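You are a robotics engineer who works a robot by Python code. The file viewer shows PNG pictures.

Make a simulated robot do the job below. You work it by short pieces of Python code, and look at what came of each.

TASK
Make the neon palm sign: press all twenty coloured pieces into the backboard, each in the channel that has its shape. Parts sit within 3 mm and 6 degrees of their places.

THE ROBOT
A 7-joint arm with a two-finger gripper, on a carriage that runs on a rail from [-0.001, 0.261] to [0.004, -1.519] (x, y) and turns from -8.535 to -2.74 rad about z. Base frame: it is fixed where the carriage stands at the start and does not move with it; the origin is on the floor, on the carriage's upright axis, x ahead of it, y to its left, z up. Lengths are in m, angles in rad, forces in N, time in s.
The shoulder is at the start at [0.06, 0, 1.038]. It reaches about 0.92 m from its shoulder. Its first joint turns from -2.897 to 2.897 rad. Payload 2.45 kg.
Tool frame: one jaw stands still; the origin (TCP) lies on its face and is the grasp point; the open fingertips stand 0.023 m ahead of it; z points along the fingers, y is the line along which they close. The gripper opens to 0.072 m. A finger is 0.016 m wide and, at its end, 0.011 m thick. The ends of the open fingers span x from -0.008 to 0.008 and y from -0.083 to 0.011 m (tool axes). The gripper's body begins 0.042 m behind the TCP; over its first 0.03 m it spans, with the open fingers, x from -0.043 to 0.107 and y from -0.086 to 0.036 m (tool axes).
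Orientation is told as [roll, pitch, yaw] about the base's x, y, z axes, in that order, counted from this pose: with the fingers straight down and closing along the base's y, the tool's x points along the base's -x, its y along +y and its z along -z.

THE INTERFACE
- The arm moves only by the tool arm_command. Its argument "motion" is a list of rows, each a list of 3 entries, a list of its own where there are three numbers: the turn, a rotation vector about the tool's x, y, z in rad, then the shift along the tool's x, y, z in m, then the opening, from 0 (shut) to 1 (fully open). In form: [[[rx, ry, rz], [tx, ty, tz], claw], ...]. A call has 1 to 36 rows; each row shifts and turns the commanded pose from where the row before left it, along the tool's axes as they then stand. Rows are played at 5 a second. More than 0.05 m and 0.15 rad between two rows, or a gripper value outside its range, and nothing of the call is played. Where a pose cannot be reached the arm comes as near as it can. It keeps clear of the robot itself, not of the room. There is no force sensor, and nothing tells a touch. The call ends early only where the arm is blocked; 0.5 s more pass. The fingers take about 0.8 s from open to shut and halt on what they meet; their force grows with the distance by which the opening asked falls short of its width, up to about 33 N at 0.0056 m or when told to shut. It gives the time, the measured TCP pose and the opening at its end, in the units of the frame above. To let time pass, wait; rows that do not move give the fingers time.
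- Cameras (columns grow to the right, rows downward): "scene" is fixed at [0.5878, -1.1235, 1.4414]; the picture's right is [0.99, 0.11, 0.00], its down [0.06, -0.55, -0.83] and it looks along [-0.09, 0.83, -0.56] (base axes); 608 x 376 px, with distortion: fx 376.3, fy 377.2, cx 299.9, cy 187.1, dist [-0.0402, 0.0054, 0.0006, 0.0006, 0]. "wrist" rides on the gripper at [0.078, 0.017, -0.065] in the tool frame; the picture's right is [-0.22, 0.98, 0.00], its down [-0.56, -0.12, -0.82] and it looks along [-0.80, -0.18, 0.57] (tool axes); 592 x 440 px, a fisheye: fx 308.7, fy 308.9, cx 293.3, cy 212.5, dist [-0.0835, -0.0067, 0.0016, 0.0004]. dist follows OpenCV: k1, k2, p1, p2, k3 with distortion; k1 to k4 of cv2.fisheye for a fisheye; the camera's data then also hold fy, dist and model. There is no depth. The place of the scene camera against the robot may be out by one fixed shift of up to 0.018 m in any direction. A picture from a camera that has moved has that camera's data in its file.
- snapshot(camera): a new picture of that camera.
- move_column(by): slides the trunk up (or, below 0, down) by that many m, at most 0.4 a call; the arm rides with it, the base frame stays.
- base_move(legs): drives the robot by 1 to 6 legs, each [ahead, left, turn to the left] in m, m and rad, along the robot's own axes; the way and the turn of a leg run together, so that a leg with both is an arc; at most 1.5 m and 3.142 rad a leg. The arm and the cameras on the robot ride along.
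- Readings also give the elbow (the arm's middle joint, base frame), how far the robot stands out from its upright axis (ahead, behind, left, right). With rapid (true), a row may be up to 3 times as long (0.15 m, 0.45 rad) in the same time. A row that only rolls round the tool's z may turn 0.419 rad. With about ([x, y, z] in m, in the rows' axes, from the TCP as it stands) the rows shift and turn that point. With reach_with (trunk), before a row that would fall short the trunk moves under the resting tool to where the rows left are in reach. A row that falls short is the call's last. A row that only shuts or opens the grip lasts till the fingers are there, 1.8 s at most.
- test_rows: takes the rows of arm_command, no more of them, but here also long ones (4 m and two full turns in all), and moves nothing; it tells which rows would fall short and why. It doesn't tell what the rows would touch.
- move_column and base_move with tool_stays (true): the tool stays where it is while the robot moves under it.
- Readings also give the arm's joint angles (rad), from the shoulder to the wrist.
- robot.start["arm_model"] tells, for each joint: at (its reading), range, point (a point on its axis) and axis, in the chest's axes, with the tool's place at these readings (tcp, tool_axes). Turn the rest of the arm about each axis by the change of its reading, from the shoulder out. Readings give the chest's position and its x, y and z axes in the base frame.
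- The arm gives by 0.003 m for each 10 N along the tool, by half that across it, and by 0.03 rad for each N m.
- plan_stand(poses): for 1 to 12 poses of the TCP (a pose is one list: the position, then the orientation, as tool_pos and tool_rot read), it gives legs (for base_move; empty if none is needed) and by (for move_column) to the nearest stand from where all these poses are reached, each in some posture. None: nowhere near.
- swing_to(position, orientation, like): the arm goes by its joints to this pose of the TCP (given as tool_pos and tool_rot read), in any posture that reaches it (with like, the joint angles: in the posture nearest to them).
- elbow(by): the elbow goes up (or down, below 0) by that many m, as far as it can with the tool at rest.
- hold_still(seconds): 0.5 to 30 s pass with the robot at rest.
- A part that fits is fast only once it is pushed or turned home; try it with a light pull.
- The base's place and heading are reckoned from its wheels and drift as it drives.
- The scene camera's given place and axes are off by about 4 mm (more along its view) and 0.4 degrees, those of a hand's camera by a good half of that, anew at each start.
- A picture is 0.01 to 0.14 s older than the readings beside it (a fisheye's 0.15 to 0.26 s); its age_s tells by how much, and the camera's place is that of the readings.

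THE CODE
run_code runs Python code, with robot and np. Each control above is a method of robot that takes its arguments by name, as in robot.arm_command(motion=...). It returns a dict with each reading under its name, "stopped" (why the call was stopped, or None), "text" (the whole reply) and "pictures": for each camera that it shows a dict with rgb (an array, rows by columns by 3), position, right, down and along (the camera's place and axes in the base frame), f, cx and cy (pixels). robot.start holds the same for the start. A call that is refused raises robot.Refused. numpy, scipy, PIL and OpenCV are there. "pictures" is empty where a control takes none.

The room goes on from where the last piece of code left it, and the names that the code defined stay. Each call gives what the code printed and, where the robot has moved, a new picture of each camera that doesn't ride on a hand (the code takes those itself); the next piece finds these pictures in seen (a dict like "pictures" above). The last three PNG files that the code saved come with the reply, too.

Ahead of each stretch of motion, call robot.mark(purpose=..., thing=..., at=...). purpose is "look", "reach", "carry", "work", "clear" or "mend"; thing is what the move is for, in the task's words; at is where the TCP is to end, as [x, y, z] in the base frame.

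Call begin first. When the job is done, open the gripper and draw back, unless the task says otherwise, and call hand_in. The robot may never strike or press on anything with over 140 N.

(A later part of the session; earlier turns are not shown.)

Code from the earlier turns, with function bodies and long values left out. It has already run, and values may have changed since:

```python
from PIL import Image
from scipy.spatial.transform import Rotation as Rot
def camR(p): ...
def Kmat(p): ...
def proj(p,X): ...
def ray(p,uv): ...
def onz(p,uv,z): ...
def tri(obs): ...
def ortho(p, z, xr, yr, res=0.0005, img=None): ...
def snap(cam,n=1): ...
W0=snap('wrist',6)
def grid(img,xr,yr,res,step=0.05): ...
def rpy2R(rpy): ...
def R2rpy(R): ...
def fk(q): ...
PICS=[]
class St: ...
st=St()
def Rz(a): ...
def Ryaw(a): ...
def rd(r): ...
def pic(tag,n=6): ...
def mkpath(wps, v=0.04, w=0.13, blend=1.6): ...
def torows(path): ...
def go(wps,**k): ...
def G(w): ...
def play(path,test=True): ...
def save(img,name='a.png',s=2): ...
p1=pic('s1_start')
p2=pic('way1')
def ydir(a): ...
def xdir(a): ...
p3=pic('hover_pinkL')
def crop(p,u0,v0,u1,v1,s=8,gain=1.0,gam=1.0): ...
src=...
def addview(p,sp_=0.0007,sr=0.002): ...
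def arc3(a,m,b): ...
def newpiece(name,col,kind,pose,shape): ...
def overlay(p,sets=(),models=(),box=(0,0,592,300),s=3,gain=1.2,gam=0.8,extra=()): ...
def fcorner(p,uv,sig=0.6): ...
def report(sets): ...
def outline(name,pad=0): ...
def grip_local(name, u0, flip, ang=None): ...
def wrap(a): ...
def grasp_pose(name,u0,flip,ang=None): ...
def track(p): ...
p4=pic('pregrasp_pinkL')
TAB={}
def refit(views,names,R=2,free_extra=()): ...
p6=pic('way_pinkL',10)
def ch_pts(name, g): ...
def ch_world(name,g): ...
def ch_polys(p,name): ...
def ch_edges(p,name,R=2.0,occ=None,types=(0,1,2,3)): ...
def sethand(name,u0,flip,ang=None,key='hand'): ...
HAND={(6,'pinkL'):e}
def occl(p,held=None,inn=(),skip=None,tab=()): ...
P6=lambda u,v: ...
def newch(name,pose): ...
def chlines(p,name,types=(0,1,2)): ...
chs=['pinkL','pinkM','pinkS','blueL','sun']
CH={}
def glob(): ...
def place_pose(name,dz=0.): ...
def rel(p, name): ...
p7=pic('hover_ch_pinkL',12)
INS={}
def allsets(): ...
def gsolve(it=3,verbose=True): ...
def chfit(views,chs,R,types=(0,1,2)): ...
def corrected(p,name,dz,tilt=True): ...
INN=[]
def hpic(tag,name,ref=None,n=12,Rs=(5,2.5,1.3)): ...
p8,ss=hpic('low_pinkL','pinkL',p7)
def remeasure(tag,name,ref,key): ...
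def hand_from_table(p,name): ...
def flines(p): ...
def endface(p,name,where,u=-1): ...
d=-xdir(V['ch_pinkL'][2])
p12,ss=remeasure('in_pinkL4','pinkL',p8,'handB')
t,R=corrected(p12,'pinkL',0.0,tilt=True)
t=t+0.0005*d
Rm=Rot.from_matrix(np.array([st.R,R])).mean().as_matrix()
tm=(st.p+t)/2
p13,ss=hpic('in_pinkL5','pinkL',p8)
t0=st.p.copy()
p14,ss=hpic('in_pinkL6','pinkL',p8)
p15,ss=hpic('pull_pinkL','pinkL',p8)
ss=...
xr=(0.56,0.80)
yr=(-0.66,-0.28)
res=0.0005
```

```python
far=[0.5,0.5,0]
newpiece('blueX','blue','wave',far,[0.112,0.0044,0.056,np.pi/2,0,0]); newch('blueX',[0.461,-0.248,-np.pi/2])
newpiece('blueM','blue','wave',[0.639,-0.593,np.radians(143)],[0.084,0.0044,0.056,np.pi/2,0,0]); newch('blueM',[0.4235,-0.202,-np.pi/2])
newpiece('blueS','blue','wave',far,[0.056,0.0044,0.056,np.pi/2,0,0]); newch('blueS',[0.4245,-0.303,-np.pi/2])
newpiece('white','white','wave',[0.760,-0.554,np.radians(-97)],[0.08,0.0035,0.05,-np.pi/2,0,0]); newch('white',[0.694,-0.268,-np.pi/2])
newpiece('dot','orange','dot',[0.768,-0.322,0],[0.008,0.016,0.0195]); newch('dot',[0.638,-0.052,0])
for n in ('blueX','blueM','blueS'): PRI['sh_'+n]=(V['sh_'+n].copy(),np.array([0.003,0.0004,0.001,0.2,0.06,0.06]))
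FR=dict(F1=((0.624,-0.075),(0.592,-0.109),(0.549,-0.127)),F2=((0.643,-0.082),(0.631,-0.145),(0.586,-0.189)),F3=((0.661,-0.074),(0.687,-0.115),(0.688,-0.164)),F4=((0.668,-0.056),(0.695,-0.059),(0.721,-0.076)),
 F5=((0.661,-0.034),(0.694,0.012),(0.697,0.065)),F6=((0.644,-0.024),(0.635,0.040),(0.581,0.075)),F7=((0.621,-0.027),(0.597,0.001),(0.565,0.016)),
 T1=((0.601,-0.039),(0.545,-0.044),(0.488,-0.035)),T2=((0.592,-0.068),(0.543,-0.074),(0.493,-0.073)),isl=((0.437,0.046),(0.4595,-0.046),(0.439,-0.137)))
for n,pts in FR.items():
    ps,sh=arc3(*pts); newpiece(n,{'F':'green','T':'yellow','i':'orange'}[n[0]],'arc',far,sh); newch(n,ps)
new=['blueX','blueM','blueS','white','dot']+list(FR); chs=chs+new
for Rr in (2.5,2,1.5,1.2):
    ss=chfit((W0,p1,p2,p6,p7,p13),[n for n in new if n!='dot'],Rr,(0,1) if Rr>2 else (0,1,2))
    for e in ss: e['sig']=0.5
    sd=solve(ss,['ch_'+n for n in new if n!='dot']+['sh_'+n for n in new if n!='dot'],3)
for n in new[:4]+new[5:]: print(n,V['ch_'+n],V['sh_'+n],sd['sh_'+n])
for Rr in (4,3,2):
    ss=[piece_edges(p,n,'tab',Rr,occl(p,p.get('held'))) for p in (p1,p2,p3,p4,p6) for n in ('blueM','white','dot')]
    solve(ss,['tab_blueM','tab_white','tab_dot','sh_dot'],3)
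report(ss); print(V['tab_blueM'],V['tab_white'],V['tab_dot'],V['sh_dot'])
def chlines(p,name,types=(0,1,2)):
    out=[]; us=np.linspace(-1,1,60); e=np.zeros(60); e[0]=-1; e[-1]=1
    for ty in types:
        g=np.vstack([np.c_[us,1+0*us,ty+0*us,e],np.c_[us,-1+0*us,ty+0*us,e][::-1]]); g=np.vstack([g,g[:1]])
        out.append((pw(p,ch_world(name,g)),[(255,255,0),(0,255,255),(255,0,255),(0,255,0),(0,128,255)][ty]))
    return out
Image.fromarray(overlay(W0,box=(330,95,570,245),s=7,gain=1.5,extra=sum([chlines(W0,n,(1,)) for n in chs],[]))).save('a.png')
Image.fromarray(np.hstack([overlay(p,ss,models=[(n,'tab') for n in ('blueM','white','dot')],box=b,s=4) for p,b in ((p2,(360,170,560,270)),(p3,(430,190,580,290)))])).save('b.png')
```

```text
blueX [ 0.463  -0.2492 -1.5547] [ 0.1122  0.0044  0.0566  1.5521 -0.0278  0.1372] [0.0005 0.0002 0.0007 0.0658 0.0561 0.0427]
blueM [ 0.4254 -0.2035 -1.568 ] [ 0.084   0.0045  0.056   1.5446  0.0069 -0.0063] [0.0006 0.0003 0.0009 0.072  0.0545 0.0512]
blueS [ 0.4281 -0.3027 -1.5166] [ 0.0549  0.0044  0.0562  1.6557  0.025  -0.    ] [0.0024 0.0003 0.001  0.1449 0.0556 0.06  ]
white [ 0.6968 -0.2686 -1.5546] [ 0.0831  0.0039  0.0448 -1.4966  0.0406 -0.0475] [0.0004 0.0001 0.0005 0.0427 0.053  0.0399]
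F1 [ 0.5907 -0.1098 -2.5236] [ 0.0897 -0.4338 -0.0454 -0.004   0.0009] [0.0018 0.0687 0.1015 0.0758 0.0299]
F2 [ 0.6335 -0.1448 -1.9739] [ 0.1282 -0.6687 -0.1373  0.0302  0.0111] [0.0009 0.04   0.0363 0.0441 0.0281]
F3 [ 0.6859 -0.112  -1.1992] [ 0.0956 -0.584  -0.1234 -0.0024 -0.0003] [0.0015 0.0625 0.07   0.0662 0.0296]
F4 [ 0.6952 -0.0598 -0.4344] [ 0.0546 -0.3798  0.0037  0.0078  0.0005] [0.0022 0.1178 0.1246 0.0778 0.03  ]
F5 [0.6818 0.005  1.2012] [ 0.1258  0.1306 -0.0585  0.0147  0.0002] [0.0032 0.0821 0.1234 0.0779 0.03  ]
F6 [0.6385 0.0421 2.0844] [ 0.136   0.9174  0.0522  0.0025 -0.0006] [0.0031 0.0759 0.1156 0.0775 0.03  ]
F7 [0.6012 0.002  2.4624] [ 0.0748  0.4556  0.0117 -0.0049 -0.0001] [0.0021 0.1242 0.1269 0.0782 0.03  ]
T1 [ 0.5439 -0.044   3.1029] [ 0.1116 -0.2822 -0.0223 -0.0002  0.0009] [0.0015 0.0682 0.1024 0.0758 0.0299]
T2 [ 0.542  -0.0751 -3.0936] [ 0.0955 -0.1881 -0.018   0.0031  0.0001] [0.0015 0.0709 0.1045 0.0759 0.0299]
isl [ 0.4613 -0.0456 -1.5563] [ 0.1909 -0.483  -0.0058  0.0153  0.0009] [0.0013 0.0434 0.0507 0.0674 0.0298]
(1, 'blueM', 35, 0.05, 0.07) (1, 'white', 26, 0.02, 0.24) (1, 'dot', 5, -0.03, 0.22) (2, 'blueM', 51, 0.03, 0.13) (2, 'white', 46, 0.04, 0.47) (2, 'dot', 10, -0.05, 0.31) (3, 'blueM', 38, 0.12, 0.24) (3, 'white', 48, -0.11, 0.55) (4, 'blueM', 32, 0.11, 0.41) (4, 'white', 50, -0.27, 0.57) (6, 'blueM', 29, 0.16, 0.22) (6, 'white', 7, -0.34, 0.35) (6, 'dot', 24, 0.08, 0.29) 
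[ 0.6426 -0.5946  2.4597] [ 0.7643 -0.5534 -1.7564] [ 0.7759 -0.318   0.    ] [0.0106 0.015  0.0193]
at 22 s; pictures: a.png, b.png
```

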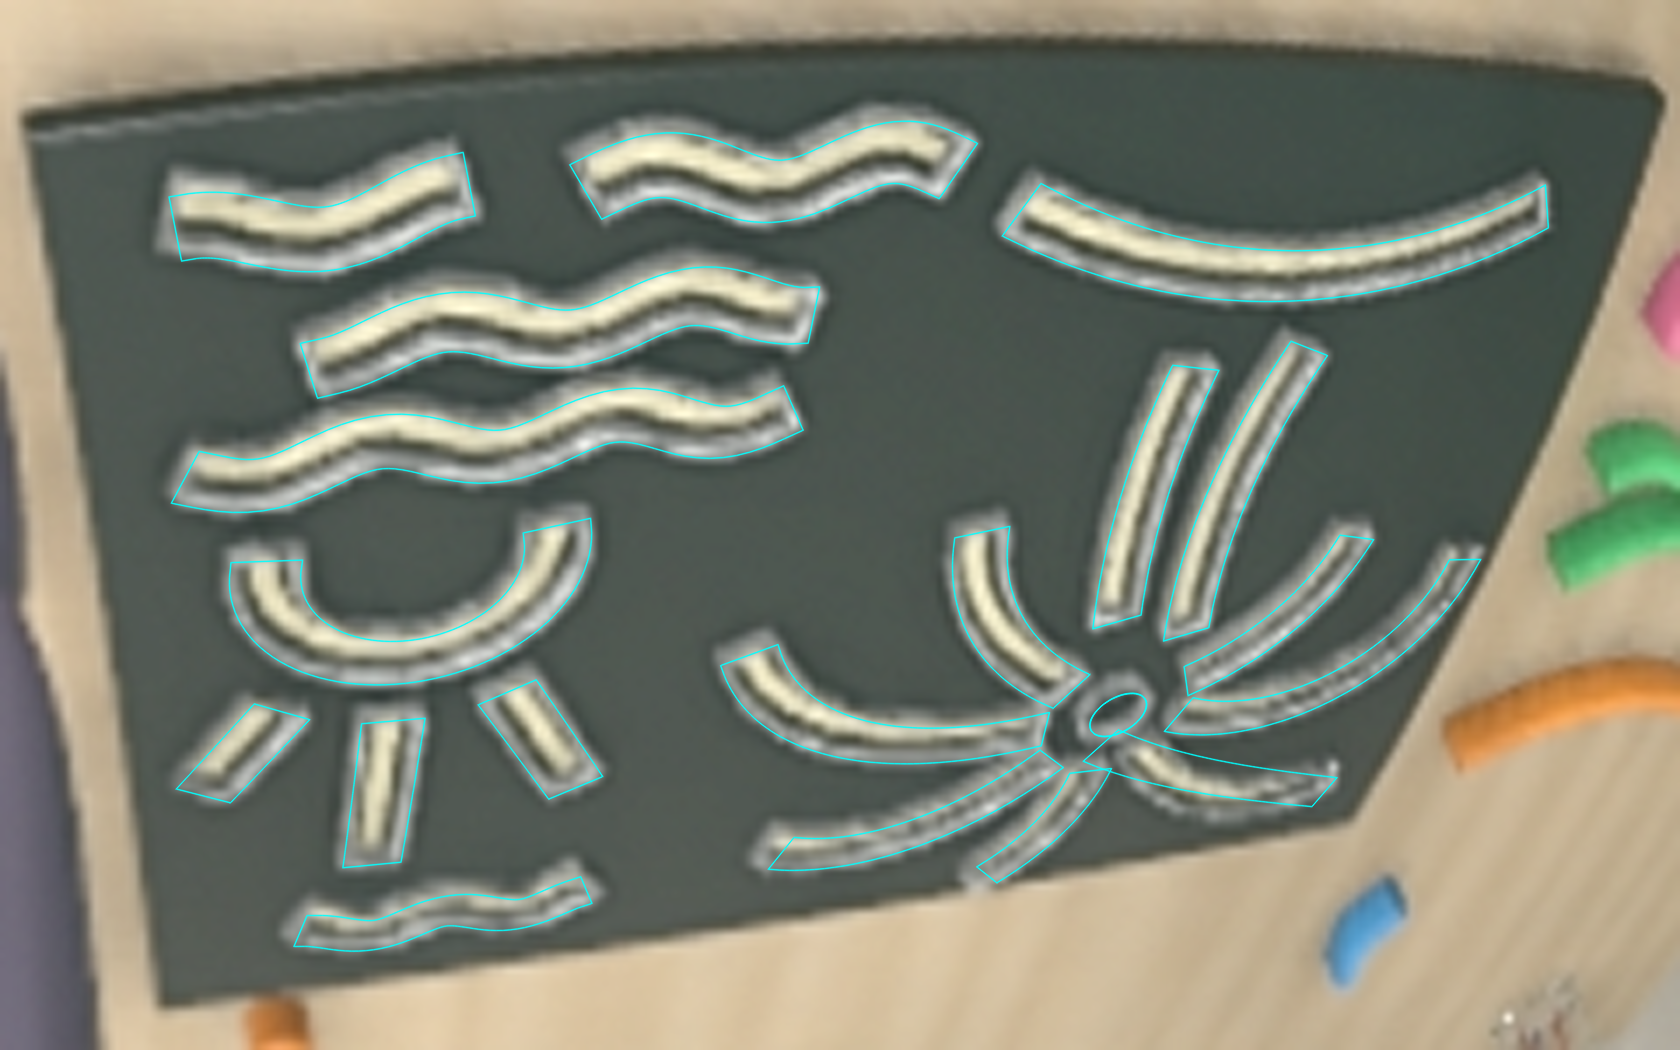

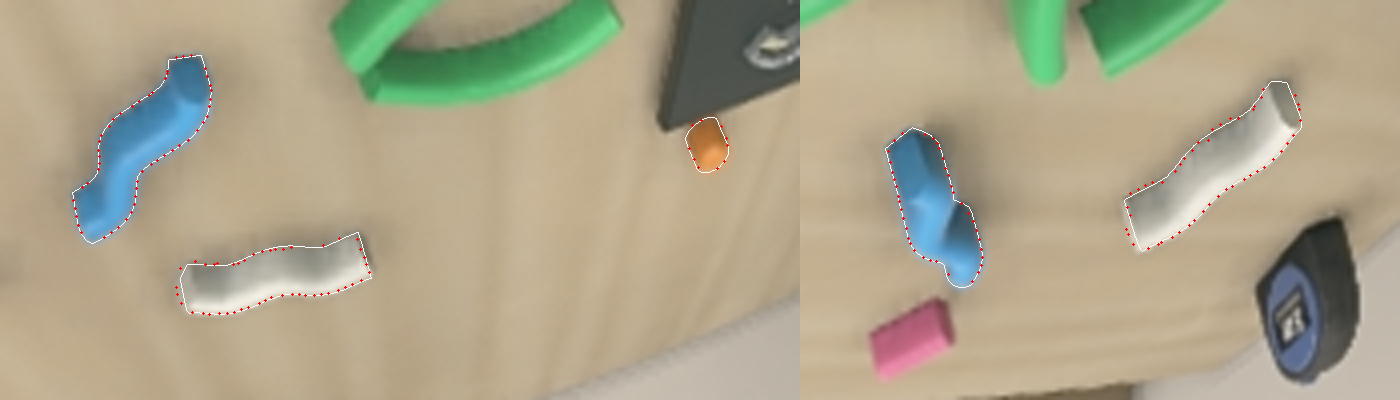

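```python
ps,sh=arc3(*FR['F5']); V['ch_F5'][:]=ps; V['sh_F5'][:]=sh
for k in [k for k in CH if k[0] in (0,1,2) and k[1] in list(FR)+['blueX','blueM','blueS','white']]: del CH[k]
ONTAB=['pinkM','pinkS','blueL','blueM','white','dot','gA','gB','gC','gD']; INN[:]=['pinkL']
for n in ('blueM','dot'):
    for p in (p1,p2,p3,p4,p6):
        e=piece_edges(p,n,'tab',2,occl(p,p.get('held')))
        if e: e['wt']=0.3; TAB[(p['idx'],n)]=e
def dist2(p,name):
    q=V['ch_'+name]; return np.linalg.norm(campose(p)[1]-[q[0],q[1],V['zb'][0]])
def masks(p):
    m={n:fullmask(piece_polys(p,n,'in')[0],2) for n in p.get('inn',()) if infront(p,V['ch_'+n])}
    m.update({n:fullmask(piece_polys(p,n,'tab')[0],2) for n in p.get('tab',()) if infront(p,V['tab_'+n])})
    if p.get('held'): m[p['held']]=fullmask(piece_polys(p,p['held'],'hand')[0],2)
    return m
def infront(p,q):
    R,t=campose(p); X=(np.array([q[0],q[1],0.85])-t)@R; return X[2]>0.25*np.linalg.norm(X)
def union(p,m,skip=None):
    o=p['gm'].copy()
    for n,x in m.items():
        if n!=skip: o|=x
    return o
def sub(e,keep):
    if e is None: return None
    keep=keep(e)
    if keep.sum()<5: return None
    f=e['res']; e=dict(e); e['res']=lambda: f()[keep]
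    for k in ('M','n','g','w0'):
        if k in e: e[k]=e[k][keep]
    return e
def gather(p,R,dmax=0.33,only=None):
    if 'gm' not in p: p['gm']=gripmask(p)
    m=masks(p); out=[]; i=p['idx']; cam=campose(p)[1]; allm=union(p,m)
    for D in (TAB,CH,INS):
        for k in [k for k in D if k[0]==i]: del D[k]
    for n in p.get('tab',()):
        q=V['tab_'+n]
        if n in m and np.linalg.norm(cam-[q[0],q[1],0.85])<dmax+0.08 and n not in UNFIT:
            e=piece_edges(p,n,'tab',R,union(p,m,n))
            if e: e['wt']=0.15 if COL[n]=='white' else 0.4; TAB[(i,n)]=e; out.append(e)
    for n in chs:
        if not infront(p,V['ch_'+n]) or dist2(p,n)>dmax or (n in UNFIT and R>2.2): continue
        if n in p.get('inn',()):
            e=ch_edges(p,n,min(R,2.),allm,(2,)) if R<=2.2 else None
            e2=sub(piece_edges(p,n,'in',R,union(p,m,n)),lambda e:(np.abs(e['g'][:,1])<1.35)&(np.abs(e['g'][:,2])==1))
            if e2: e2['wt']=0.15 if COL[n]=='white' else 0.3; INS[(i,n)]=e2; out.append(e2)
        else: e=ch_edges(p,n,R,allm,(0,1) if R>2.2 else (0,1,2))
        if e: CH[(i,n)]=e; out.append(e)
    if R>2.2:
        for e in out: e['sig']=R/4
    return out
UNFIT=set(FR)|{'blueS','blueX','dotch'}
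def trackguess(pos):
    # weighted mean of the earlier free-air offsets of this stand
    L=[p for p in PICS if p['stand']==st.stand and p.get('free')]
    if not L: return np.zeros(3)
    w=np.array([1/(np.sum((p['cp']-pos)**2)+0.05**2)**1.5 for p in L]); return (w[:,None]*np.array([track(p)[0] for p in L])).sum(0)/w.sum()
for p in (p2,p3,p4,p6,p7,p8): p['free']=True
def vpic(tag,held=None,free=True,n=10,Rs=(5,2.5,1.5),ref=None):
    p=pic(tag,n); addview(p,0.001); k='v%d'%p['idx']
    p.update(held=held,inn=tuple(x for x in INN if x!=held),tab=tuple(x for x in ONTAB if x!=held))
    if ref is not None: V[k][:]=V['v%d'%ref['idx']]
    else: V[k][:3]=0.6*((st.p+trackguess(st.p))-toolpose(p)[1])
    for R in Rs:
        ss=gather(p,R); ss=[e for e in ss if e['name'] not in UNFIT]
        if ss: solve(ss,[k],3)
    p['free']=free; return p
def psets(p): return [e for D in (TAB,CH,INS,HAND) for k,e in D.items() if k[0]==p['idx'] and e]
def local(ps,extra=(),it=3):
    # these views with all that they see; the other views' data hold the things
    keys=[k for p in ps for e in psets(p) for k in e['deps'] if k[:2] in ('sh','ch','ta','in','ha','do') and k!='intr']+['v%d'%p['idx'] for p in ps]+list(extra)
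    keys=list(dict.fromkeys(keys)); return solve(allsets(),keys,it)
def show(p,name='a.png',box=(100,0,560,290),s=3.2,dots=True):
    ms=[(n,'tab') for n in p.get('tab',()) if infront(p,V['tab_'+n])]+[(n,'in') for n in p.get('inn',()) if infront(p,V['ch_'+n])]+([(p['held'],'hand')] if p.get('held') else [])
    ex=sum([chlines(p,n,(1,)) for n in chs if n not in p.get('inn',()) and infront(p,V['ch_'+n])],[])
    im=overlay(p,psets(p) if dots else (),ms,box,s,1.4,0.8,ex)
    if name: Image.fromarray(im).save(name)
    return im
def clearance(tcp,yaw,w,others):
    out=[]
    for y0,y1 in ((0,0.0115),(-w-0.0115,-w)):
        best=(9,None)
        for n,O in others.items():
            L=(O-tcp)@rz(yaw); dx=np.maximum(np.abs(L[:,0])-0.008,0); dy=np.maximum(np.maximum(y0-L[:,1],L[:,1]-y1),0)
            best=min(best,(round(float(np.hypot(dx,dy).min())*1e3,1),n))
        out.append(best)
    return out
def plan(name,u0,flip,ang=None):
    gp,ga,gw=grasp_pose(name,u0,flip,ang); t,a,_=grip_local(name,u0,flip,ang); q=V['ch_'+name]; pp=place2(t[None],q,V['zb'][0])[0]; pa=wrap(a+q[2])
    print(name,'grasp',gp,round(np.degrees(ga)),'w',round(gw*1e3,1),clearance(gp,ga,gw,{n:place2(outline(n),V['tab_'+n],0) for n in ONTAB if n!=name}),
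      '| place',pp,round(np.degrees(pa)),clearance(pp,pa,gw,{n:place2(outline(n),V['ch_'+n],0) for n in INN if n!=name}))
def yawof(R): return np.arctan2(-R[1,0],-R[0,0])
def via(p0,R0_,p1_,R1,g,h):
    # level flight between two places, the turn by way of yaw 0 where the short way would pass behind
    a0,a1=yawof(R0_),yawof(R1)
    if abs(a1-a0)<2.8: return []
    m=(p0+p1_)/2; m[2]=h; return [(m,Ryaw((a0+a1)/2),g)]
LABEL=dict(pinkL='long pink ray',pinkM='middle pink ray',pinkS='short pink ray',blueL='longest blue wave',blueX='second blue wave',blueM='third blue wave',blueS='shortest blue wave',white='white cloud',dot='orange coconut',sun='pink sun',isl='orange island',T1='long yellow trunk',T2='short yellow trunk')
def label(n): return LABEL.get(n,'green palm leaf')+' piece'
def release(open_by=0.007,back=0.0012):
    # unload, open a little with the fixed jaw eased off, and rise clear
    cur=st.cur; a=yawof(st.R); base=st.zero; g=G(cur['w']+open_by)
    robot.mark(purpose='clear',thing=label(cur['name']),at=(base+[0,0,0.03]).tolist())
    play([(base,st.R,0.),(base,st.R,g),(base+back*ydir(a)+[0,0,0.002],st.R,g),(base+back*ydir(a)+[0,0,0.014],st.R,g)])
    if cur['name'] not in INN: INN.append(cur['name'])
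def hover(name,u0,flip,ang=None,gap=0.012,lift=0.022,stop=None):
    gp,ga,gw=grasp_pose(name,u0,flip,ang); st.cur=dict(name=name,u0=u0,flip=flip,ang=ang,w=gw,gap=gap)
    robot.mark(purpose='reach',thing=label(name),at=gp.round(4).tolist())
    t=gp+0.002*ydir(ga)+[0,0,lift]; t=t-trackguess(t); Rg=Ryaw(ga); g=G(gw+gap); h=0.925
    d=t-st.p; d[2]=0; L=np.linalg.norm(d); d/=L
    a=st.p+min(0.03,L/4)*d; a[2]=max(h,st.p[2]); b=t-min(0.025,L/4)*d; b[2]=h
    wps=([(a,None,None,0.03)] if st.p[2]<h-0.005 else [])+via(st.p,st.R,t,Rg,g,h)+[(b,Rg,g),(t,Rg,g,0.02)]
    go(wps); p=vpic('hover_'+name); st.cur['ph']=p
    local([p]); gather(p,1.5); local([p]); report(psets(p))
    gp,ga,gw=grasp_pose(name,u0,flip,ang); R,tt=toolpose(p); print('tool - grasp',(tt-gp)@rz(ga)*1e3,'yaw',np.degrees(wrap(yawof(R)-ga)).round(2),'track',track(p)[0]*1e3)
    return p
plan('blueL',0,False); plan('blueL',0,True); plan('pinkS',0,False); plan('blueM',0,True); plan('white',0,True); plan('pinkM',0,True)
```

```text
blueL grasp [ 0.4645 -0.4718  0.8688] -86 w 13.5 [(9, None), (9, None)] | place [ 0.5076 -0.2638  0.8818] -89 [(9, None), (9, None)]
blueL grasp [ 0.451  -0.4727  0.8688] 94 w 13.5 [(9, None), (9, None)] | place [ 0.494  -0.264   0.8818] 91 [(9, None), (9, None)]
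pinkS grasp [ 0.7089 -0.6876  0.8688] -109 w 11.5 [(9, None), (9, None)] | place [ 0.6054 -0.3229  0.8818] -34 [(9, None), (9, None)]
blueM grasp [ 0.6445 -0.5921  0.8688] -38 w 13.5 [(9, None), (9, None)] | place [ 0.4222 -0.2036  0.8818] 91 [(9, None), (9, None)]
white grasp [ 0.7548 -0.5519  0.8688] 82 w 14.3 [(9, None), (9, None)] | place [ 0.6872 -0.269   0.8818] 93 [(9, None), (9, None)]
pinkM grasp [ 0.5334 -0.6787  0.8688] 64 w 11.5 [(9, None), (9, None)] | place [ 0.616  -0.2509  0.8818] -154 [(9, None), (9, None)]
at 22 s; pictures: none, as the robot has not moved
```

```python
for p in (p1,p2,p3,p4,p6): p.setdefault('tab',tuple(ONTAB))
def flip_tab(name):
    V['tab_'+name][2]=wrap(V['tab_'+name][2]+np.pi); PRI['tab_'+name][0][2]=V['tab_'+name][2]
    for k in [k for k in TAB if k[1]==name]:
        p=PICS[k[0]]; e=piece_edges(p,name,'tab',1.5,occl(p,p.get('held')))
        if e: e['wt']=0.4; TAB[k]=e
        else: del TAB[k]
flip_tab('pinkM')
st.cur=dict(name='pinkL',w=0.0118); st.zero=st.p-[0,0,0.003]
release()
p=hover('blueL',0,False); show(p)
```

```text
t 23.4 meas [ 0.6317 -0.2802  0.8989] rpy [ 1.26  4.53 -3.67] w 0.0188 | meas-cmd mm [0.2 1.4 0.8] deg [ 0.12 -0.28  0.04] | q [-0.112, 0.911, 0.319, 1.403, -0.548, 1.098, 0.237] chest z 1.0367 stopped None
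t 27.3 meas [ 0.4658 -0.4718  0.8908] rpy [ -0.11   0.   -86.23] w 0.025 | meas-cmd mm [ 0.6 -1.3 -0.6] deg [-0.01  0.11 -0.05] | q [-0.002, 0.564, -0.042, 2.199, -0.049, 0.44, 1.292] chest z 1.0378 stopped None
(16, 'pinkM', 18, -0.03, 0.14) (16, 'pinkS', 26, -0.15, 0.2) (16, 'blueL', 131, -0.09, 0.5) (16, 'blueM', 54, 0.01, 0.23) (16, 'white', 19, -0.27, 0.68) (16, 'gA', 160, 0.03, 0.37) (16, 'gB', 120, 0.01, 0.16) (16, 'gC', 40, -0.04, 0.12) (16, 'gD', 14, 0.04, 0.19) 
tool - grasp [ 0.4475  3.1421 21.3301] yaw 0.07 track [ 2.4178 -1.5256 -1.2331]
at 27 s; pictures: scene, a.png
```

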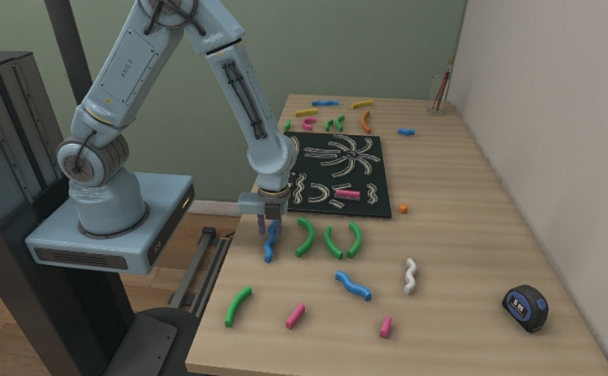

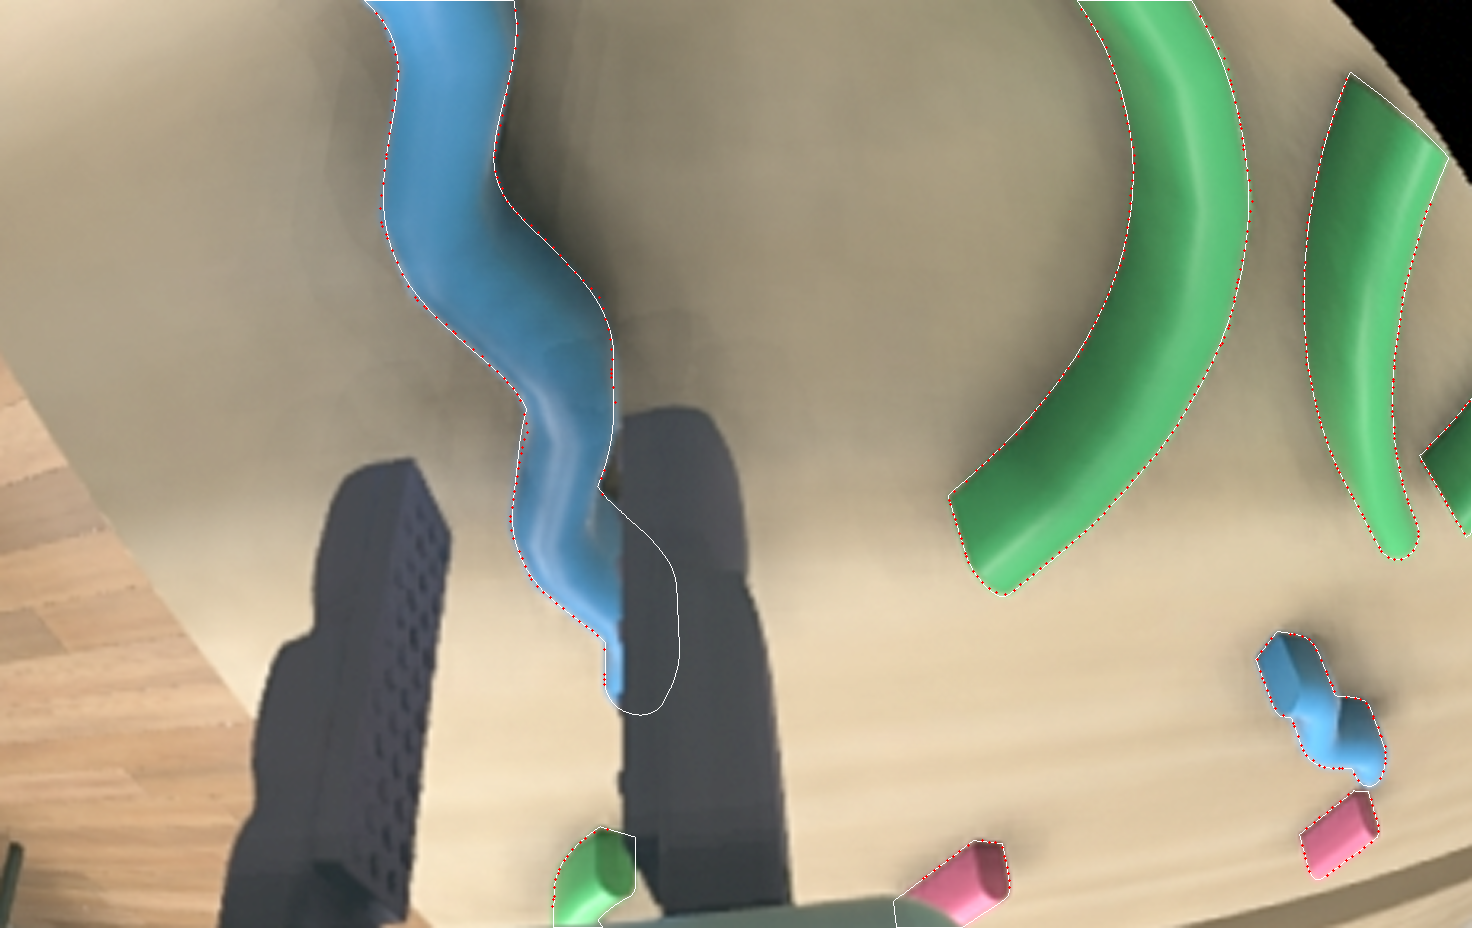

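```python
def flat(p,name):
    if KIND[name]=='dot': X=np.array([[0.01,0,0],[-0.01,0,0],[0,0.01,0],[0,-0.01,0.]])
    else:
        c,_=cline(name,np.array([-1,0,1.])); X=np.array([[*c[0],0],[*c[2],0],[c[1,0],c[1,1]+0.012,0],[c[1,0],c[1,1]-0.012,0]])
    def res():
        R,t=toolpose(p); h=V['hand_'+name]; return ((((X@rv(h[3:]).T+h[:3])@F)@R.T+t)[:,2]-V['ztab'][0])*1e3
    return dict(view=p['idx'],name='flat',deps=['hand_'+name,'ztab']+vdeps(p)[:2],sig=0.08,res=res)
def handedges(p,name,R):
    e=piece_edges(p,name,'hand',R)
    if e:
        e['wt']=0.2 if COL[name]=='white' else 0.4
        if R>2.2: e['sig']=R/4
    return e
def grasp():
    c=st.cur; name=c['name']; p=c['ph']; gp,ga,gw=grasp_pose(name,c['u0'],c['flip'],c['ang']); dp,dr=track(p)
    t=gp-dp; Rg=rv(-dr)@Ryaw(ga); y=ydir(ga)
    path=mkpath([(t+0.002*y+[0,0,0.013],Rg,None,0.015),(t+0.002*y,Rg,None,0.012)],blend=1.0)
    path+=[(t+0.0007*y,Rg,G(gw+0.004)),(t+0.0007*y,Rg,0.)]
    play(path); ONTAB.remove(name); sethand(name,c['u0'],c['flip'],c['ang'])
    V['hand_'+name][1]-=0.0005; PRI['hand_'+name]=(V['hand_'+name].copy(),np.array([0.002,0.0006,0.002,0.02,0.02,0.04 if KIND[name]!='dot' else 1e-9]))
    q=vpic('gripped_'+name,name,free=False,ref=p); c['pg']=q; HAND[(q['idx'],'flat')]=flat(q,name)
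    for R in (6,3,1.5):
        HAND[(q['idx'],name)]=handedges(q,name,R); sd=solve(psets(q),['hand_'+name,'v%d'%q['idx']],3)
    sd=local([q]); report(psets(q)); print('hand',V['hand_'+name]*1e3,'sd',sd['hand_'+name]*1e3,'planned',PRI['hand_'+name][0]*1e3)
    return q
q=grasp(); show(q)
```

```text
t 28.9 meas [ 0.4626 -0.4719  0.8688] rpy [ -0.11   0.   -86.12] w 0.0131 | meas-cmd mm [-0.2 -1.6 -1.2] deg [0.05 0.19 0.14] | q [0.002, 0.613, -0.037, 2.213, -0.023, 0.368, 1.302] chest z 1.0378 stopped None
(17, 'pinkS', 27, -0.19, 0.33) (17, 'blueM', 47, 0.02, 0.16) (17, 'white', 10, -0.59, 0.89) (17, 'gA', 182, 0.02, 0.39) (17, 'gB', 106, 0.01, 0.15) (17, 'gC', 28, -0.01, 0.07) (17, 'flat', 4, 0.0, 0.02) (17, 'blueL', 87, -0.15, 0.5) 
hand [  0.5211 -11.4029 -31.0719   5.0345  -0.6506  41.2333] sd [0.1042 0.0997 0.1446 3.6421 1.1743 1.8276] planned [ -0.0563 -10.7301 -31.       0.       0.     -12.6169]
at 29 s; pictures: scene, a.png
```

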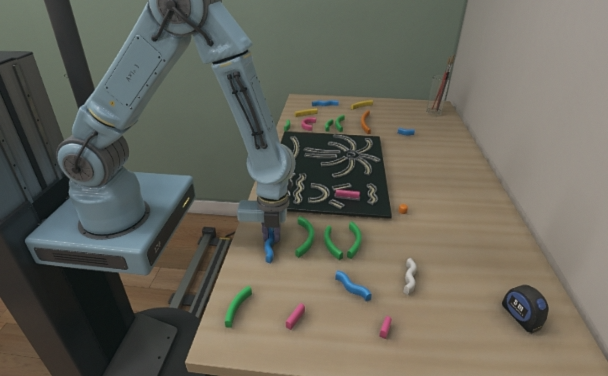

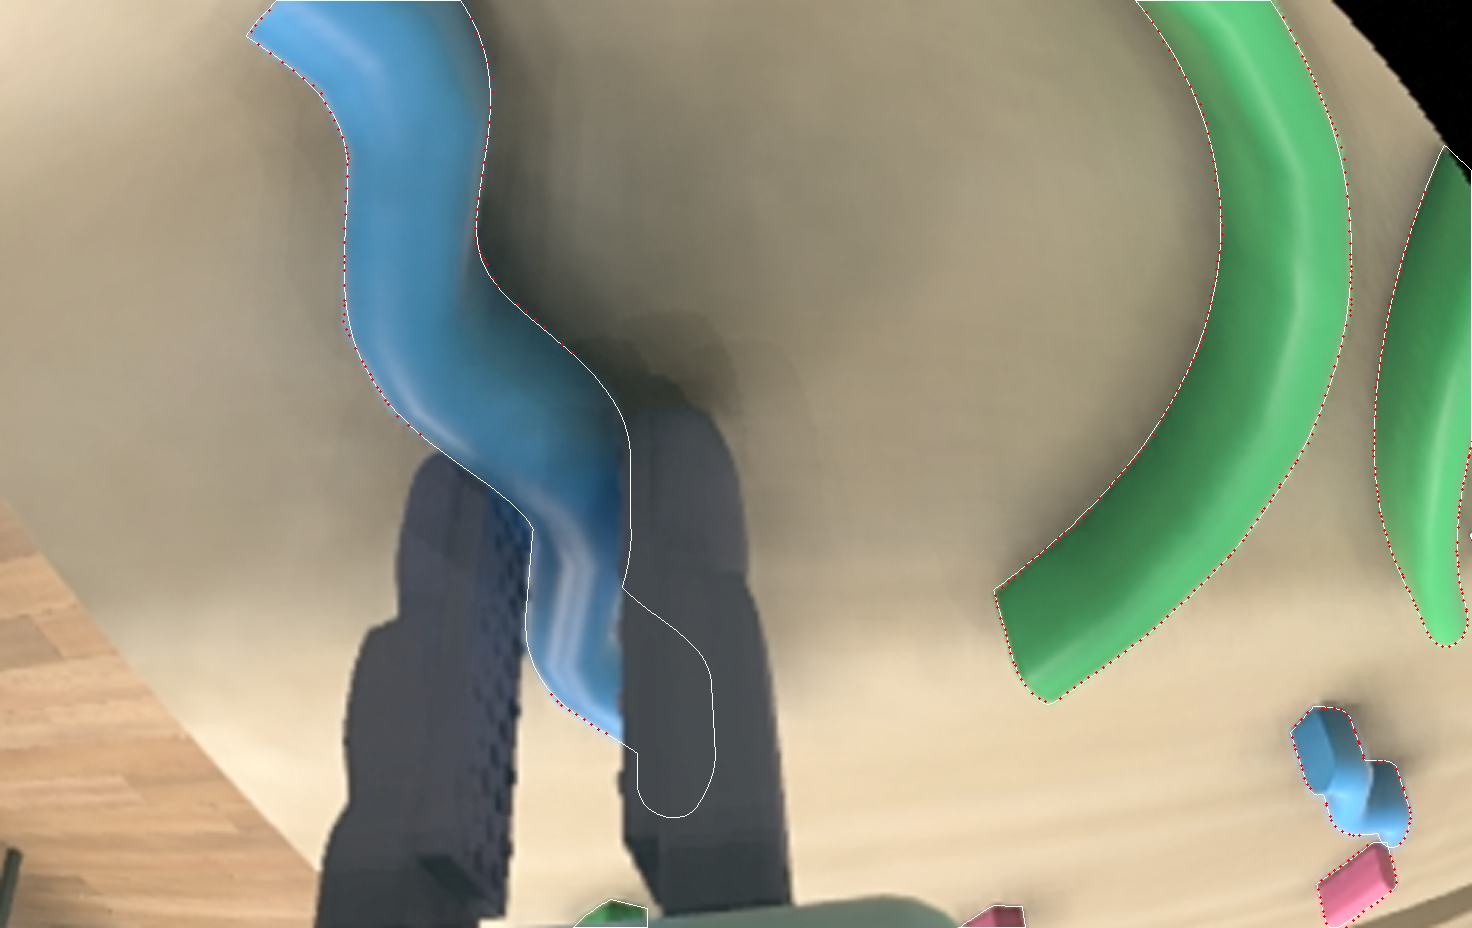

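```python
def measure(tag,ref=None,free=True,hand=True,Rs=(5,2.5,1.5)):
    name=st.cur['name']; p=vpic(tag+'_'+name,name,free=free,ref=ref,Rs=Rs)
    if hand:
        for R in (3,1.5):
            HAND[(p['idx'],name)]=e=handedges(p,name,R)
            if R==3 and e: print('hand residual before refit',np.round(np.sqrt(np.mean(e['res']()**2)),2))
            solve([x for k,x in HAND.items() if x and 'hand_'+name in x['deps']],['hand_'+name],2)
        sd=local([p],it=2); gather(p,1.3); sd=local([p],it=2)
    report(psets(p)); a,b=rel(p,name); print('piece in channel mm',a.round(2),'deg',b.round(2),'track',(track(p)[0]*1e3).round(1),'hand',(V['hand_'+name]*1e3).round(1))
    st.cur['pl']=p; return p
def carry(dz=0.0105,start=None):
    name=st.cur['name']; t,R=place_pose(name,dz); robot.mark(purpose='carry',thing=label(name),at=place_pose(name,0.001)[0].round(4).tolist())
    t=t-trackguess(t); h=0.925; d=t-st.p; d[2]=0; L=np.linalg.norm(d); d/=L
    a0=st.p+[0,0,0.02]; a=st.p+min(0.025,L/4)*d; a[2]=h; b=t-min(0.02,L/4)*d; b[2]=h
    go(([(a0,None,None,0.02),(a,None,None,0.03)] if st.p[2]<h-0.01 else [])+via(st.p,st.R,t,R,0.,h)+[(b,R,None),(t+[0,0,0.012],R,None,0.025),(t,R,None,0.012)])
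    return measure('over')
p=carry(); show(p)
```

```text
t 31.4 meas [ 0.507  -0.2647  0.892 ] rpy [ -0.34   0.06 -91.85] w 0.0131 | meas-cmd mm [-3.2 -1.2 -0.6] deg [0.03 0.05 0.2 ] | q [-0.466, 0.677, -0.073, 1.918, -0.075, 0.644, 1.759] chest z 1.0377 stopped None
hand residual before refit 1.28
(18, 'gA', 45, 0.21, 0.36) (18, 'gB', 52, -0.02, 0.23) (18, 'gC', 72, 0.02, 0.36) (18, 'pinkL', 15, 0.1, 0.12) (18, 'pinkM', 90, -0.04, 0.13) (18, 'pinkS', 65, 0.04, 0.13) (18, 'blueL', 15, -0.04, 0.14) (18, 'sun', 300, 0.02, 0.37) (18, 'blueX', 224, 0.06, 0.33) (18, 'blueM', 135, -0.02, 0.25) (18, 'blueS', 60, 0.05, 0.24) (18, 'white', 23, -0.04, 0.37) (18, 'pinkL', 49, -0.13, 0.27) (18, 'blueL', 64, -0.26, 0.71) 
piece in channel mm [ 1.26  0.43 10.35] deg [ 0.15 -0.04  0.  ] track [-0.9 -1.7 -0.5] hand [  0.4 -11.4 -31.1   8.4  -0.5  37.9]
at 31 s; pictures: scene, a.png
```

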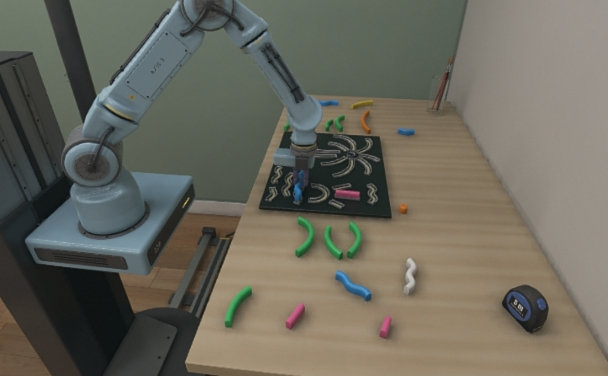

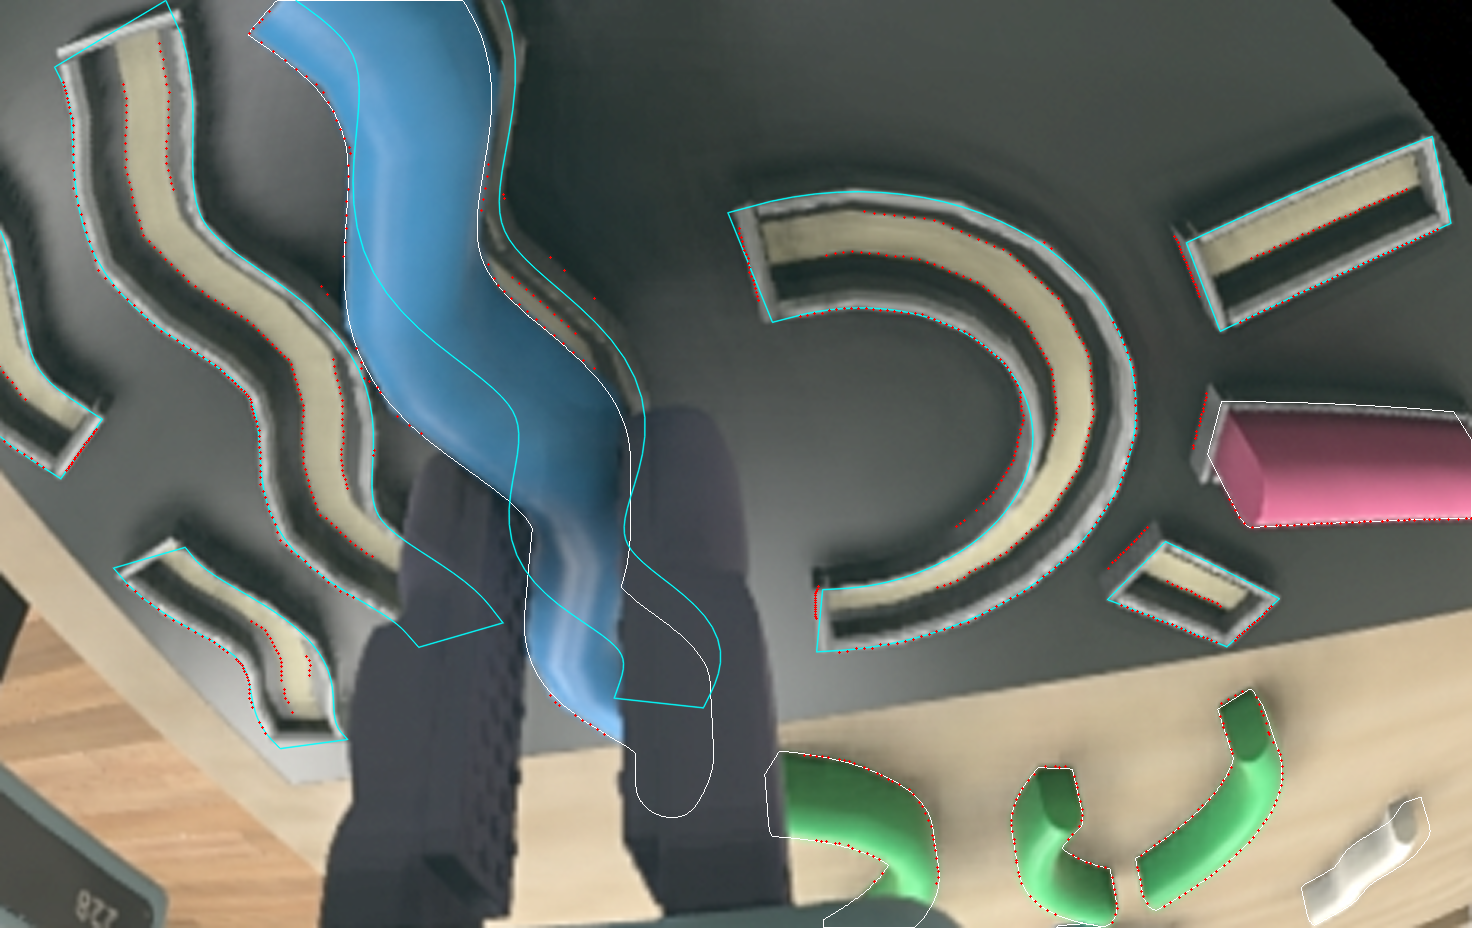

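```python
src3=src[src.index('def piece_edges'):src.index('def solve')]
old=src3[src3.index("    ok=(look(occ,P)==0); cs_"):src3.index("    if ok.sum()<5: return None\n    g=g[ok]")]
newc='''    ok=(look(occ,P)==0); cs_=colscore(prof,COL[name]); E=np.zeros(len(P)); oc=look(occ,pts)
    sq=np.sqrt(prof+8)*20; dd=sq[:,4:]-sq[:,:-4]; dd=dd-0.55*dd.mean(2,keepdims=True); gm=np.zeros(cs_.shape); gm[:,2:-2]=np.linalg.norm(dd,axis=2)
    for i in np.where(ok)[0]:
        s=cs_[i]; m_=gm[i]; cr=np.where((m_[1:-1]>=m_[:-2])&(m_[1:-1]>m_[2:]))[0]+1; cr=cr[(cr>=10)&(cr<len(ts)-10)]
        cr=cr[(s[cr-7]>0.5)&(s[cr+7]<0.5)&(s[cr-7]-s[cr+7]>0.35)&(m_[cr]>4)]
        if len(cr)==0: ok[i]=False; continue
        j=cr[(m_[cr]*np.exp(-0.5*(ts[cr]/R)**2)).argmax()]
        if oc[i,j-6:j+7].any(): ok[i]=False; continue
        e=j
        for _ in range(2):
            jj=int(np.clip(round(e),7,len(ts)-8)); a=prof[i,jj-6]; b=prof[i,jj+6]; d_=a-b; d_=d_-0.7*d_.mean()
            al=(prof[i,jj-6:jj+7]-b)@d_/((a-b)@d_+1e-9); e=jj-6+np.clip(al,0,1).sum()-0.5
        if np.linalg.norm(a-b)<12: ok[i]=False
        E[i]=ts[0]+0.25*e
'''
exec(src3.replace(old,newc),globals())
def colscore(rgb,col):
    r,g,b=[rgb[...,i] for i in range(3)]; s=r+g+b+40
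    if col=='green': return (g-np.maximum(r,b)-0.01*s)/s/0.12
    if col=='blue': return (b-r-0.01*s)/s/0.19
    if col=='pink': return (r+b-2*g+0.0*s)/s/0.19
    if col=='orange': return ((r-b)/s-0.09)/0.24
    if col=='yellow': return ((r+g-2*b)/s-0.14)/0.34
    if col=='white': return np.minimum((0.105-(r-b)/s)/0.075,(s-200)/120)
for n,sg in (('blueX',-1),('blueS',1)):
    V['sh_'+n][4:]=[0.2*sg,-0.2*sg]; PRI['sh_'+n][0][4:]=V['sh_'+n][4:]
def loosen(name):
    for k in [k for k,x in HAND.items() if x is None or 'hand_'+name in x['deps']]: del HAND[k]
    PRI['hand_'+name]=(V['hand_'+name].copy(),np.array([0.0004,0.0004,0.00012,0.005,0.003,0.02 if KIND[name]!='dot' else 1e-9]))
def refit_hand(p):
    name=st.cur['name']; h0=V['hand_'+name].copy(); loosen(name)
    for R in (3,1.5,1.5): e=handedges(p,name,R); solve([e],['hand_'+name],2)
    HAND[(p['idx'],name)]=e; print('in-hand change',((V['hand_'+name]-h0)*1e3).round(1))
def measure(tag,ref=None,free=True,hand=True,Rs=(5,2.5,1.5),p=None):
    name=st.cur['name']
    if p is None: p=vpic(tag+'_'+name,name,free=free,ref=ref,Rs=Rs)
    if hand: refit_hand(p); local([p],it=2); gather(p,1.3); local([p],it=2)
    report([e for e in psets(p) if e['name']==name]); a,b=rel(p,name); print('piece in channel mm',a.round(2),'deg',b.round(2),'track',(track(p)[0]*1e3).round(1),'hand',(V['hand_'+name]*1e3).round(1),'n',sum(len(e['M']) for e in psets(p) if 'M' in e))
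    st.cur['pl']=p; return p
# redo the grasp picture with the new edge search
q=st.cur['pg']; HAND[(p['idx'],'blueL')]=None; HAND.pop((p['idx'],'blueL'))
for R in (2,1.5): gather(q,R); HAND[(q['idx'],'blueL')]=handedges(q,'blueL',R); local([q],it=2)
report(psets(q)); print(V['hand_blueL']*1e3)
UNFIT-={'blueX','blueS'}
measure('',p=p)
def lower(dz=0.0067):
    name=st.cur['name']; p=st.cur['pl']; t,R=corrected(p,name,dz)
    play([((t+np.array([0,0,0.3*(st.p[2]-t[2])])),R,0.),(t,R,0.)])
    return measure('low',ref=p,Rs=(3,1.5))
p=lower(); show(p)
```

```text
(17, 'pinkS', 26, -0.16, 0.27) (17, 'blueM', 44, 0.03, 0.26) (17, 'white', 11, -0.36, 0.73) (17, 'gA', 181, 0.14, 0.4) (17, 'gB', 110, 0.11, 0.22) (17, 'gC', 30, 0.04, 0.08) (17, 'flat', 4, 0.01, 0.02) (17, 'blueL', 72, -0.13, 0.4) 
[  0.657  -11.5445 -31.4411   5.6137  -1.1989  40.5916]
in-hand change [-0.   0.2  0.1 10.6  1.5 -6.7]
(18, 'blueL', 13, -0.02, 0.12) (18, 'blueL', 86, -0.3, 0.56) 
piece in channel mm [ 1.47  0.49 10.06] deg [ 0.59 -0.04 -0.23] track [-0.9 -1.7 -0.5] hand [  0.6 -11.3 -31.4  16.    0.2  34. ] n 1248
t 32.2 meas [ 0.5084 -0.2638  0.8878] rpy [ -0.8   -0.11 -91.85] w 0.0131 | meas-cmd mm [-1.6 -1.8 -1.3] deg [-0.16 -0.07 -0.03] | q [-0.466, 0.688, -0.072, 1.908, -0.075, 0.653, 1.756] chest z 1.0377 stopped None
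in-hand change [-0.1  0.   0.   3.9  0.3  0.4]
(19, 'blueL', 13, -0.04, 0.12) (19, 'blueL', 86, -0.16, 0.53) 
piece in channel mm [-1.01  0.67  5.35] deg [ 0.32 -0.06 -0.16] track [-0.3 -0.7 -1.8] hand [  0.6 -11.3 -31.3  20.    0.5  34.5] n 1217
at 32 s; pictures: scene, a.png
```

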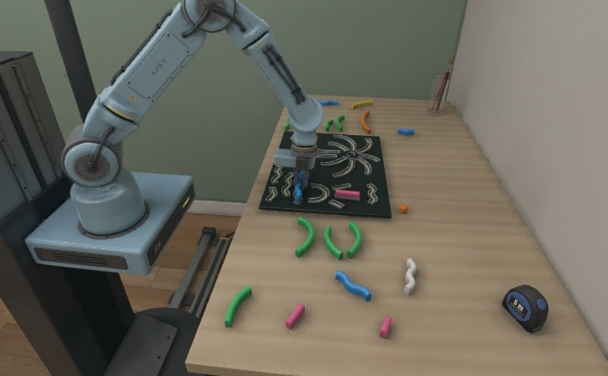

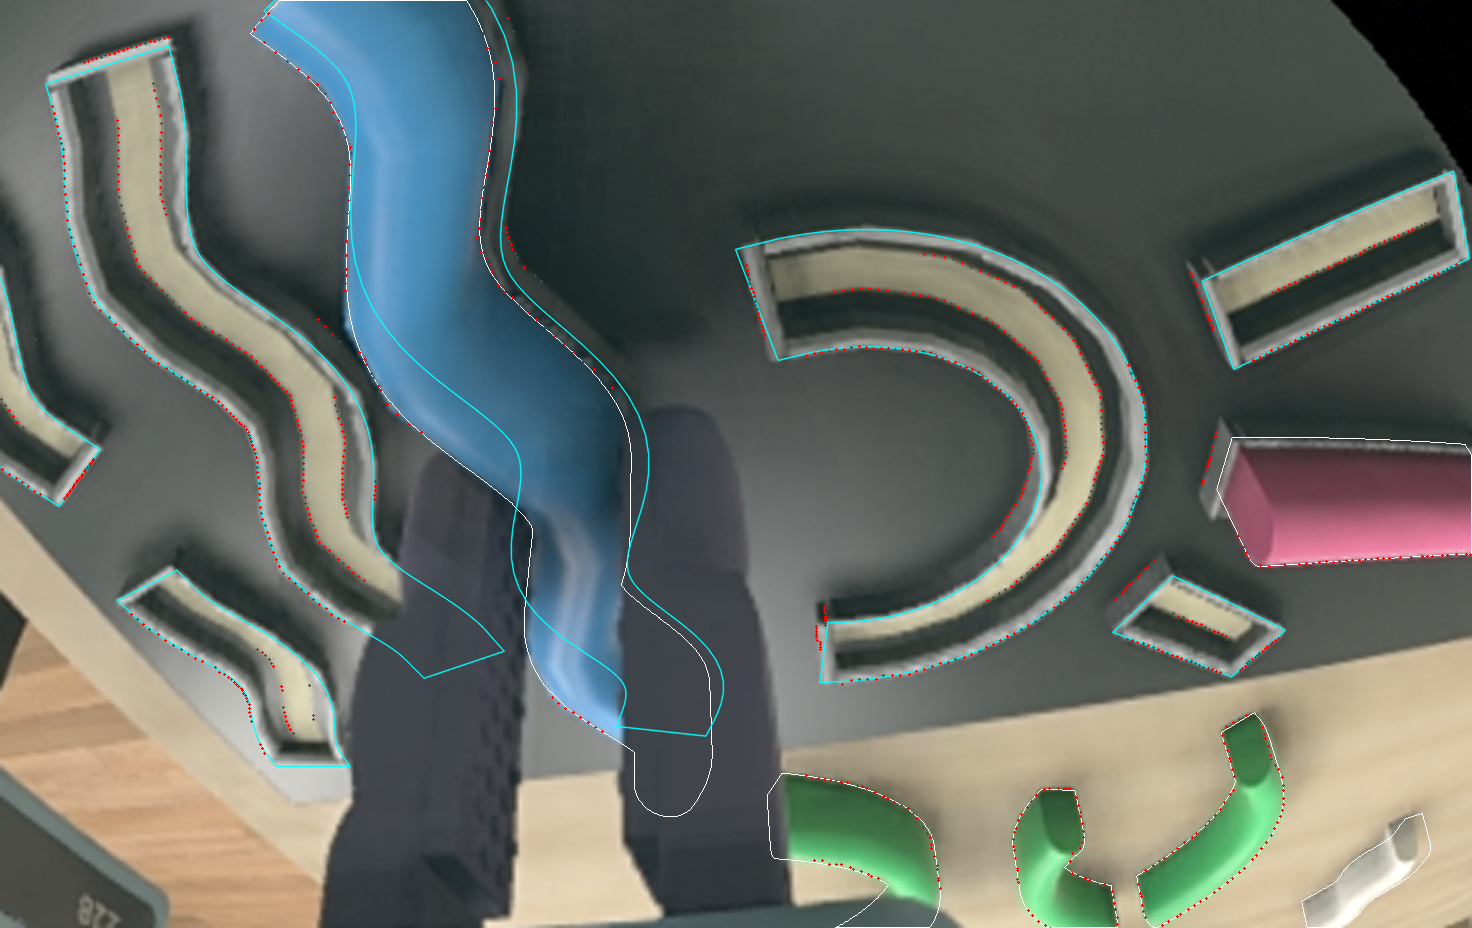

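```python
def cmp(a,b):
    fa,Ra,_=fk(a['q']); fb,Rb,_=fk(b['q']); Q=rz(-0.0097)
    print(a['tag'],'->',b['tag'],'\n  cmd',((b['cp']-a['cp'])*1e3).round(1),np.degrees(Rot.from_matrix(b['cR']@a['cR'].T).as_rotvec()).round(2),
      'fk',(Q@(fb-fa)*1e3).round(1),np.degrees(Rot.from_matrix(Rb@Ra.T).as_rotvec()).round(2),
      'seen',((toolpose(b)[1]-toolpose(a)[1])*1e3).round(1),np.degrees(Rot.from_matrix(toolpose(b)[0]@toolpose(a)[0].T).as_rotvec()).round(2),'read',((b['mp']-a['mp'])*1e3).round(1))
for i,j in ((3,4),(4,5),(7,8),(8,9),(9,10),(11,12),(12,13),(16,17),(18,19)): cmp(PICS[i],PICS[j])
pp=snap('wrist',10); print(np.abs(pp['rgb'].astype(int)-p['rgb']).mean(), pp['position']-p['position'])
pq=dict(p); pq['rgb']=pp['rgb']; pq.pop('gray'); v0=V['v19'].copy(); ss=[ch_edges(pq,n,1.5,occl(pq,'blueL')) for n in ('sun','blueX','pinkM','blueM')]; solve(ss,['v19']); print((V['v19']-v0)*1e3); V['v19'][:]=v0
```

```text
hover_pinkL -> pregrasp_pinkL 
  cmd [  1.9   6.3 -64.9] [0.   0.   0.64] fk [  2.4   5.6 -65.7] [ 0.03 -0.04  0.48] seen [  2.4   5.9 -64.6] [0.08 0.02 0.53] read [  2.    4.1 -65.5]
pregrasp_pinkL -> gripped_pinkL 
  cmd [-1.7 -0.7 -0.3] [0. 0. 0.] fk [-1.3 -0.2  0.3] [-0.01  0.01 -0.06] seen [-1.2 -0.3 -0.5] [ 0.01 -0.04 -0.  ] read [-1.6  1.1 -0.2]
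hover_ch_pinkL -> low_pinkL 
  cmd [ 2.9  1.3 -7.3] [ 0.01  0.09 -0.21] fk [ 3.7  1.7 -5.8] [-0.03 -0.08 -0.56] seen [ 3.5  1.5 -7.5] [-0.06 -0.08 -0.25] read [ 3.2  1.7 -4.4]
low_pinkL -> in_pinkL 
  cmd [-0.6 -0.2 -9.3] [-0.   -0.    0.04] fk [ 0.6  0.4 -2.8] [-0.04 -0.55  0.04] seen [-0.2  0.8 -2.2] [ 0.04 -0.7  -0.1 ] read [-0.1 -0.3 -1.2]
in_pinkL -> in_pinkL2 
  cmd [-0.1  0.7  0.1] [ 0.41  2.43 -0.01] fk [-0.  -0.1 -0.1] [0.25 2.27 0.11] seen [ 0.2  0.  -0.8] [0.23 2.39 0.06] read [ 0.1  0.1 -0.3]
in_pinkL3 -> in_pinkL4 
  cmd [-0.8  0.1  9.5] [0. 0. 0.] fk [-2.6  0.8  2. ] [0.19 0.43 0.14] seen [-1.6  0.1 -0.3] [0.01 0.71 0.03] read [ 0.5 -0.2  2.1]
in_pinkL4 -> in_pinkL5 
  cmd [ 1.7 -0.7 -9.7] [1.38 3.   0.26] fk [ 2.9 -1.  -3.4] [ 1.03  3.03 -0.02] seen [ 2.  -1.1 -1.7] [1.18 3.01 0.03] read [ 0.6 -0.1 -2.9]
hover_blueL -> gripped_blueL 
  cmd [ -2.5   0.3 -21.3] [-0.05 -0.07 -0.07] fk [ -3.    0.1 -21.8] [-0.01  0.06  0.08] seen [ -3.4   0.5 -20.9] [0.   0.11 0.08] read [ -3.2  -0.1 -22. ]
over_blueL -> low_blueL 
  cmd [-0.2  1.5 -3.5] [0.04 0.59 0.23] fk [ 1.   1.3 -3.3] [-0.1   0.49 -0.02] seen [ 0.4  2.5 -4.8] [-0.03  0.5   0.05] read [ 1.4  0.9 -4.2]
0.4805884009009009 [0. 0. 0.]
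[-0.0038 -0.002  -0.0008  0.1109 -0.0352  0.0024]
at 32 s; pictures: none, as the robot has not moved
```

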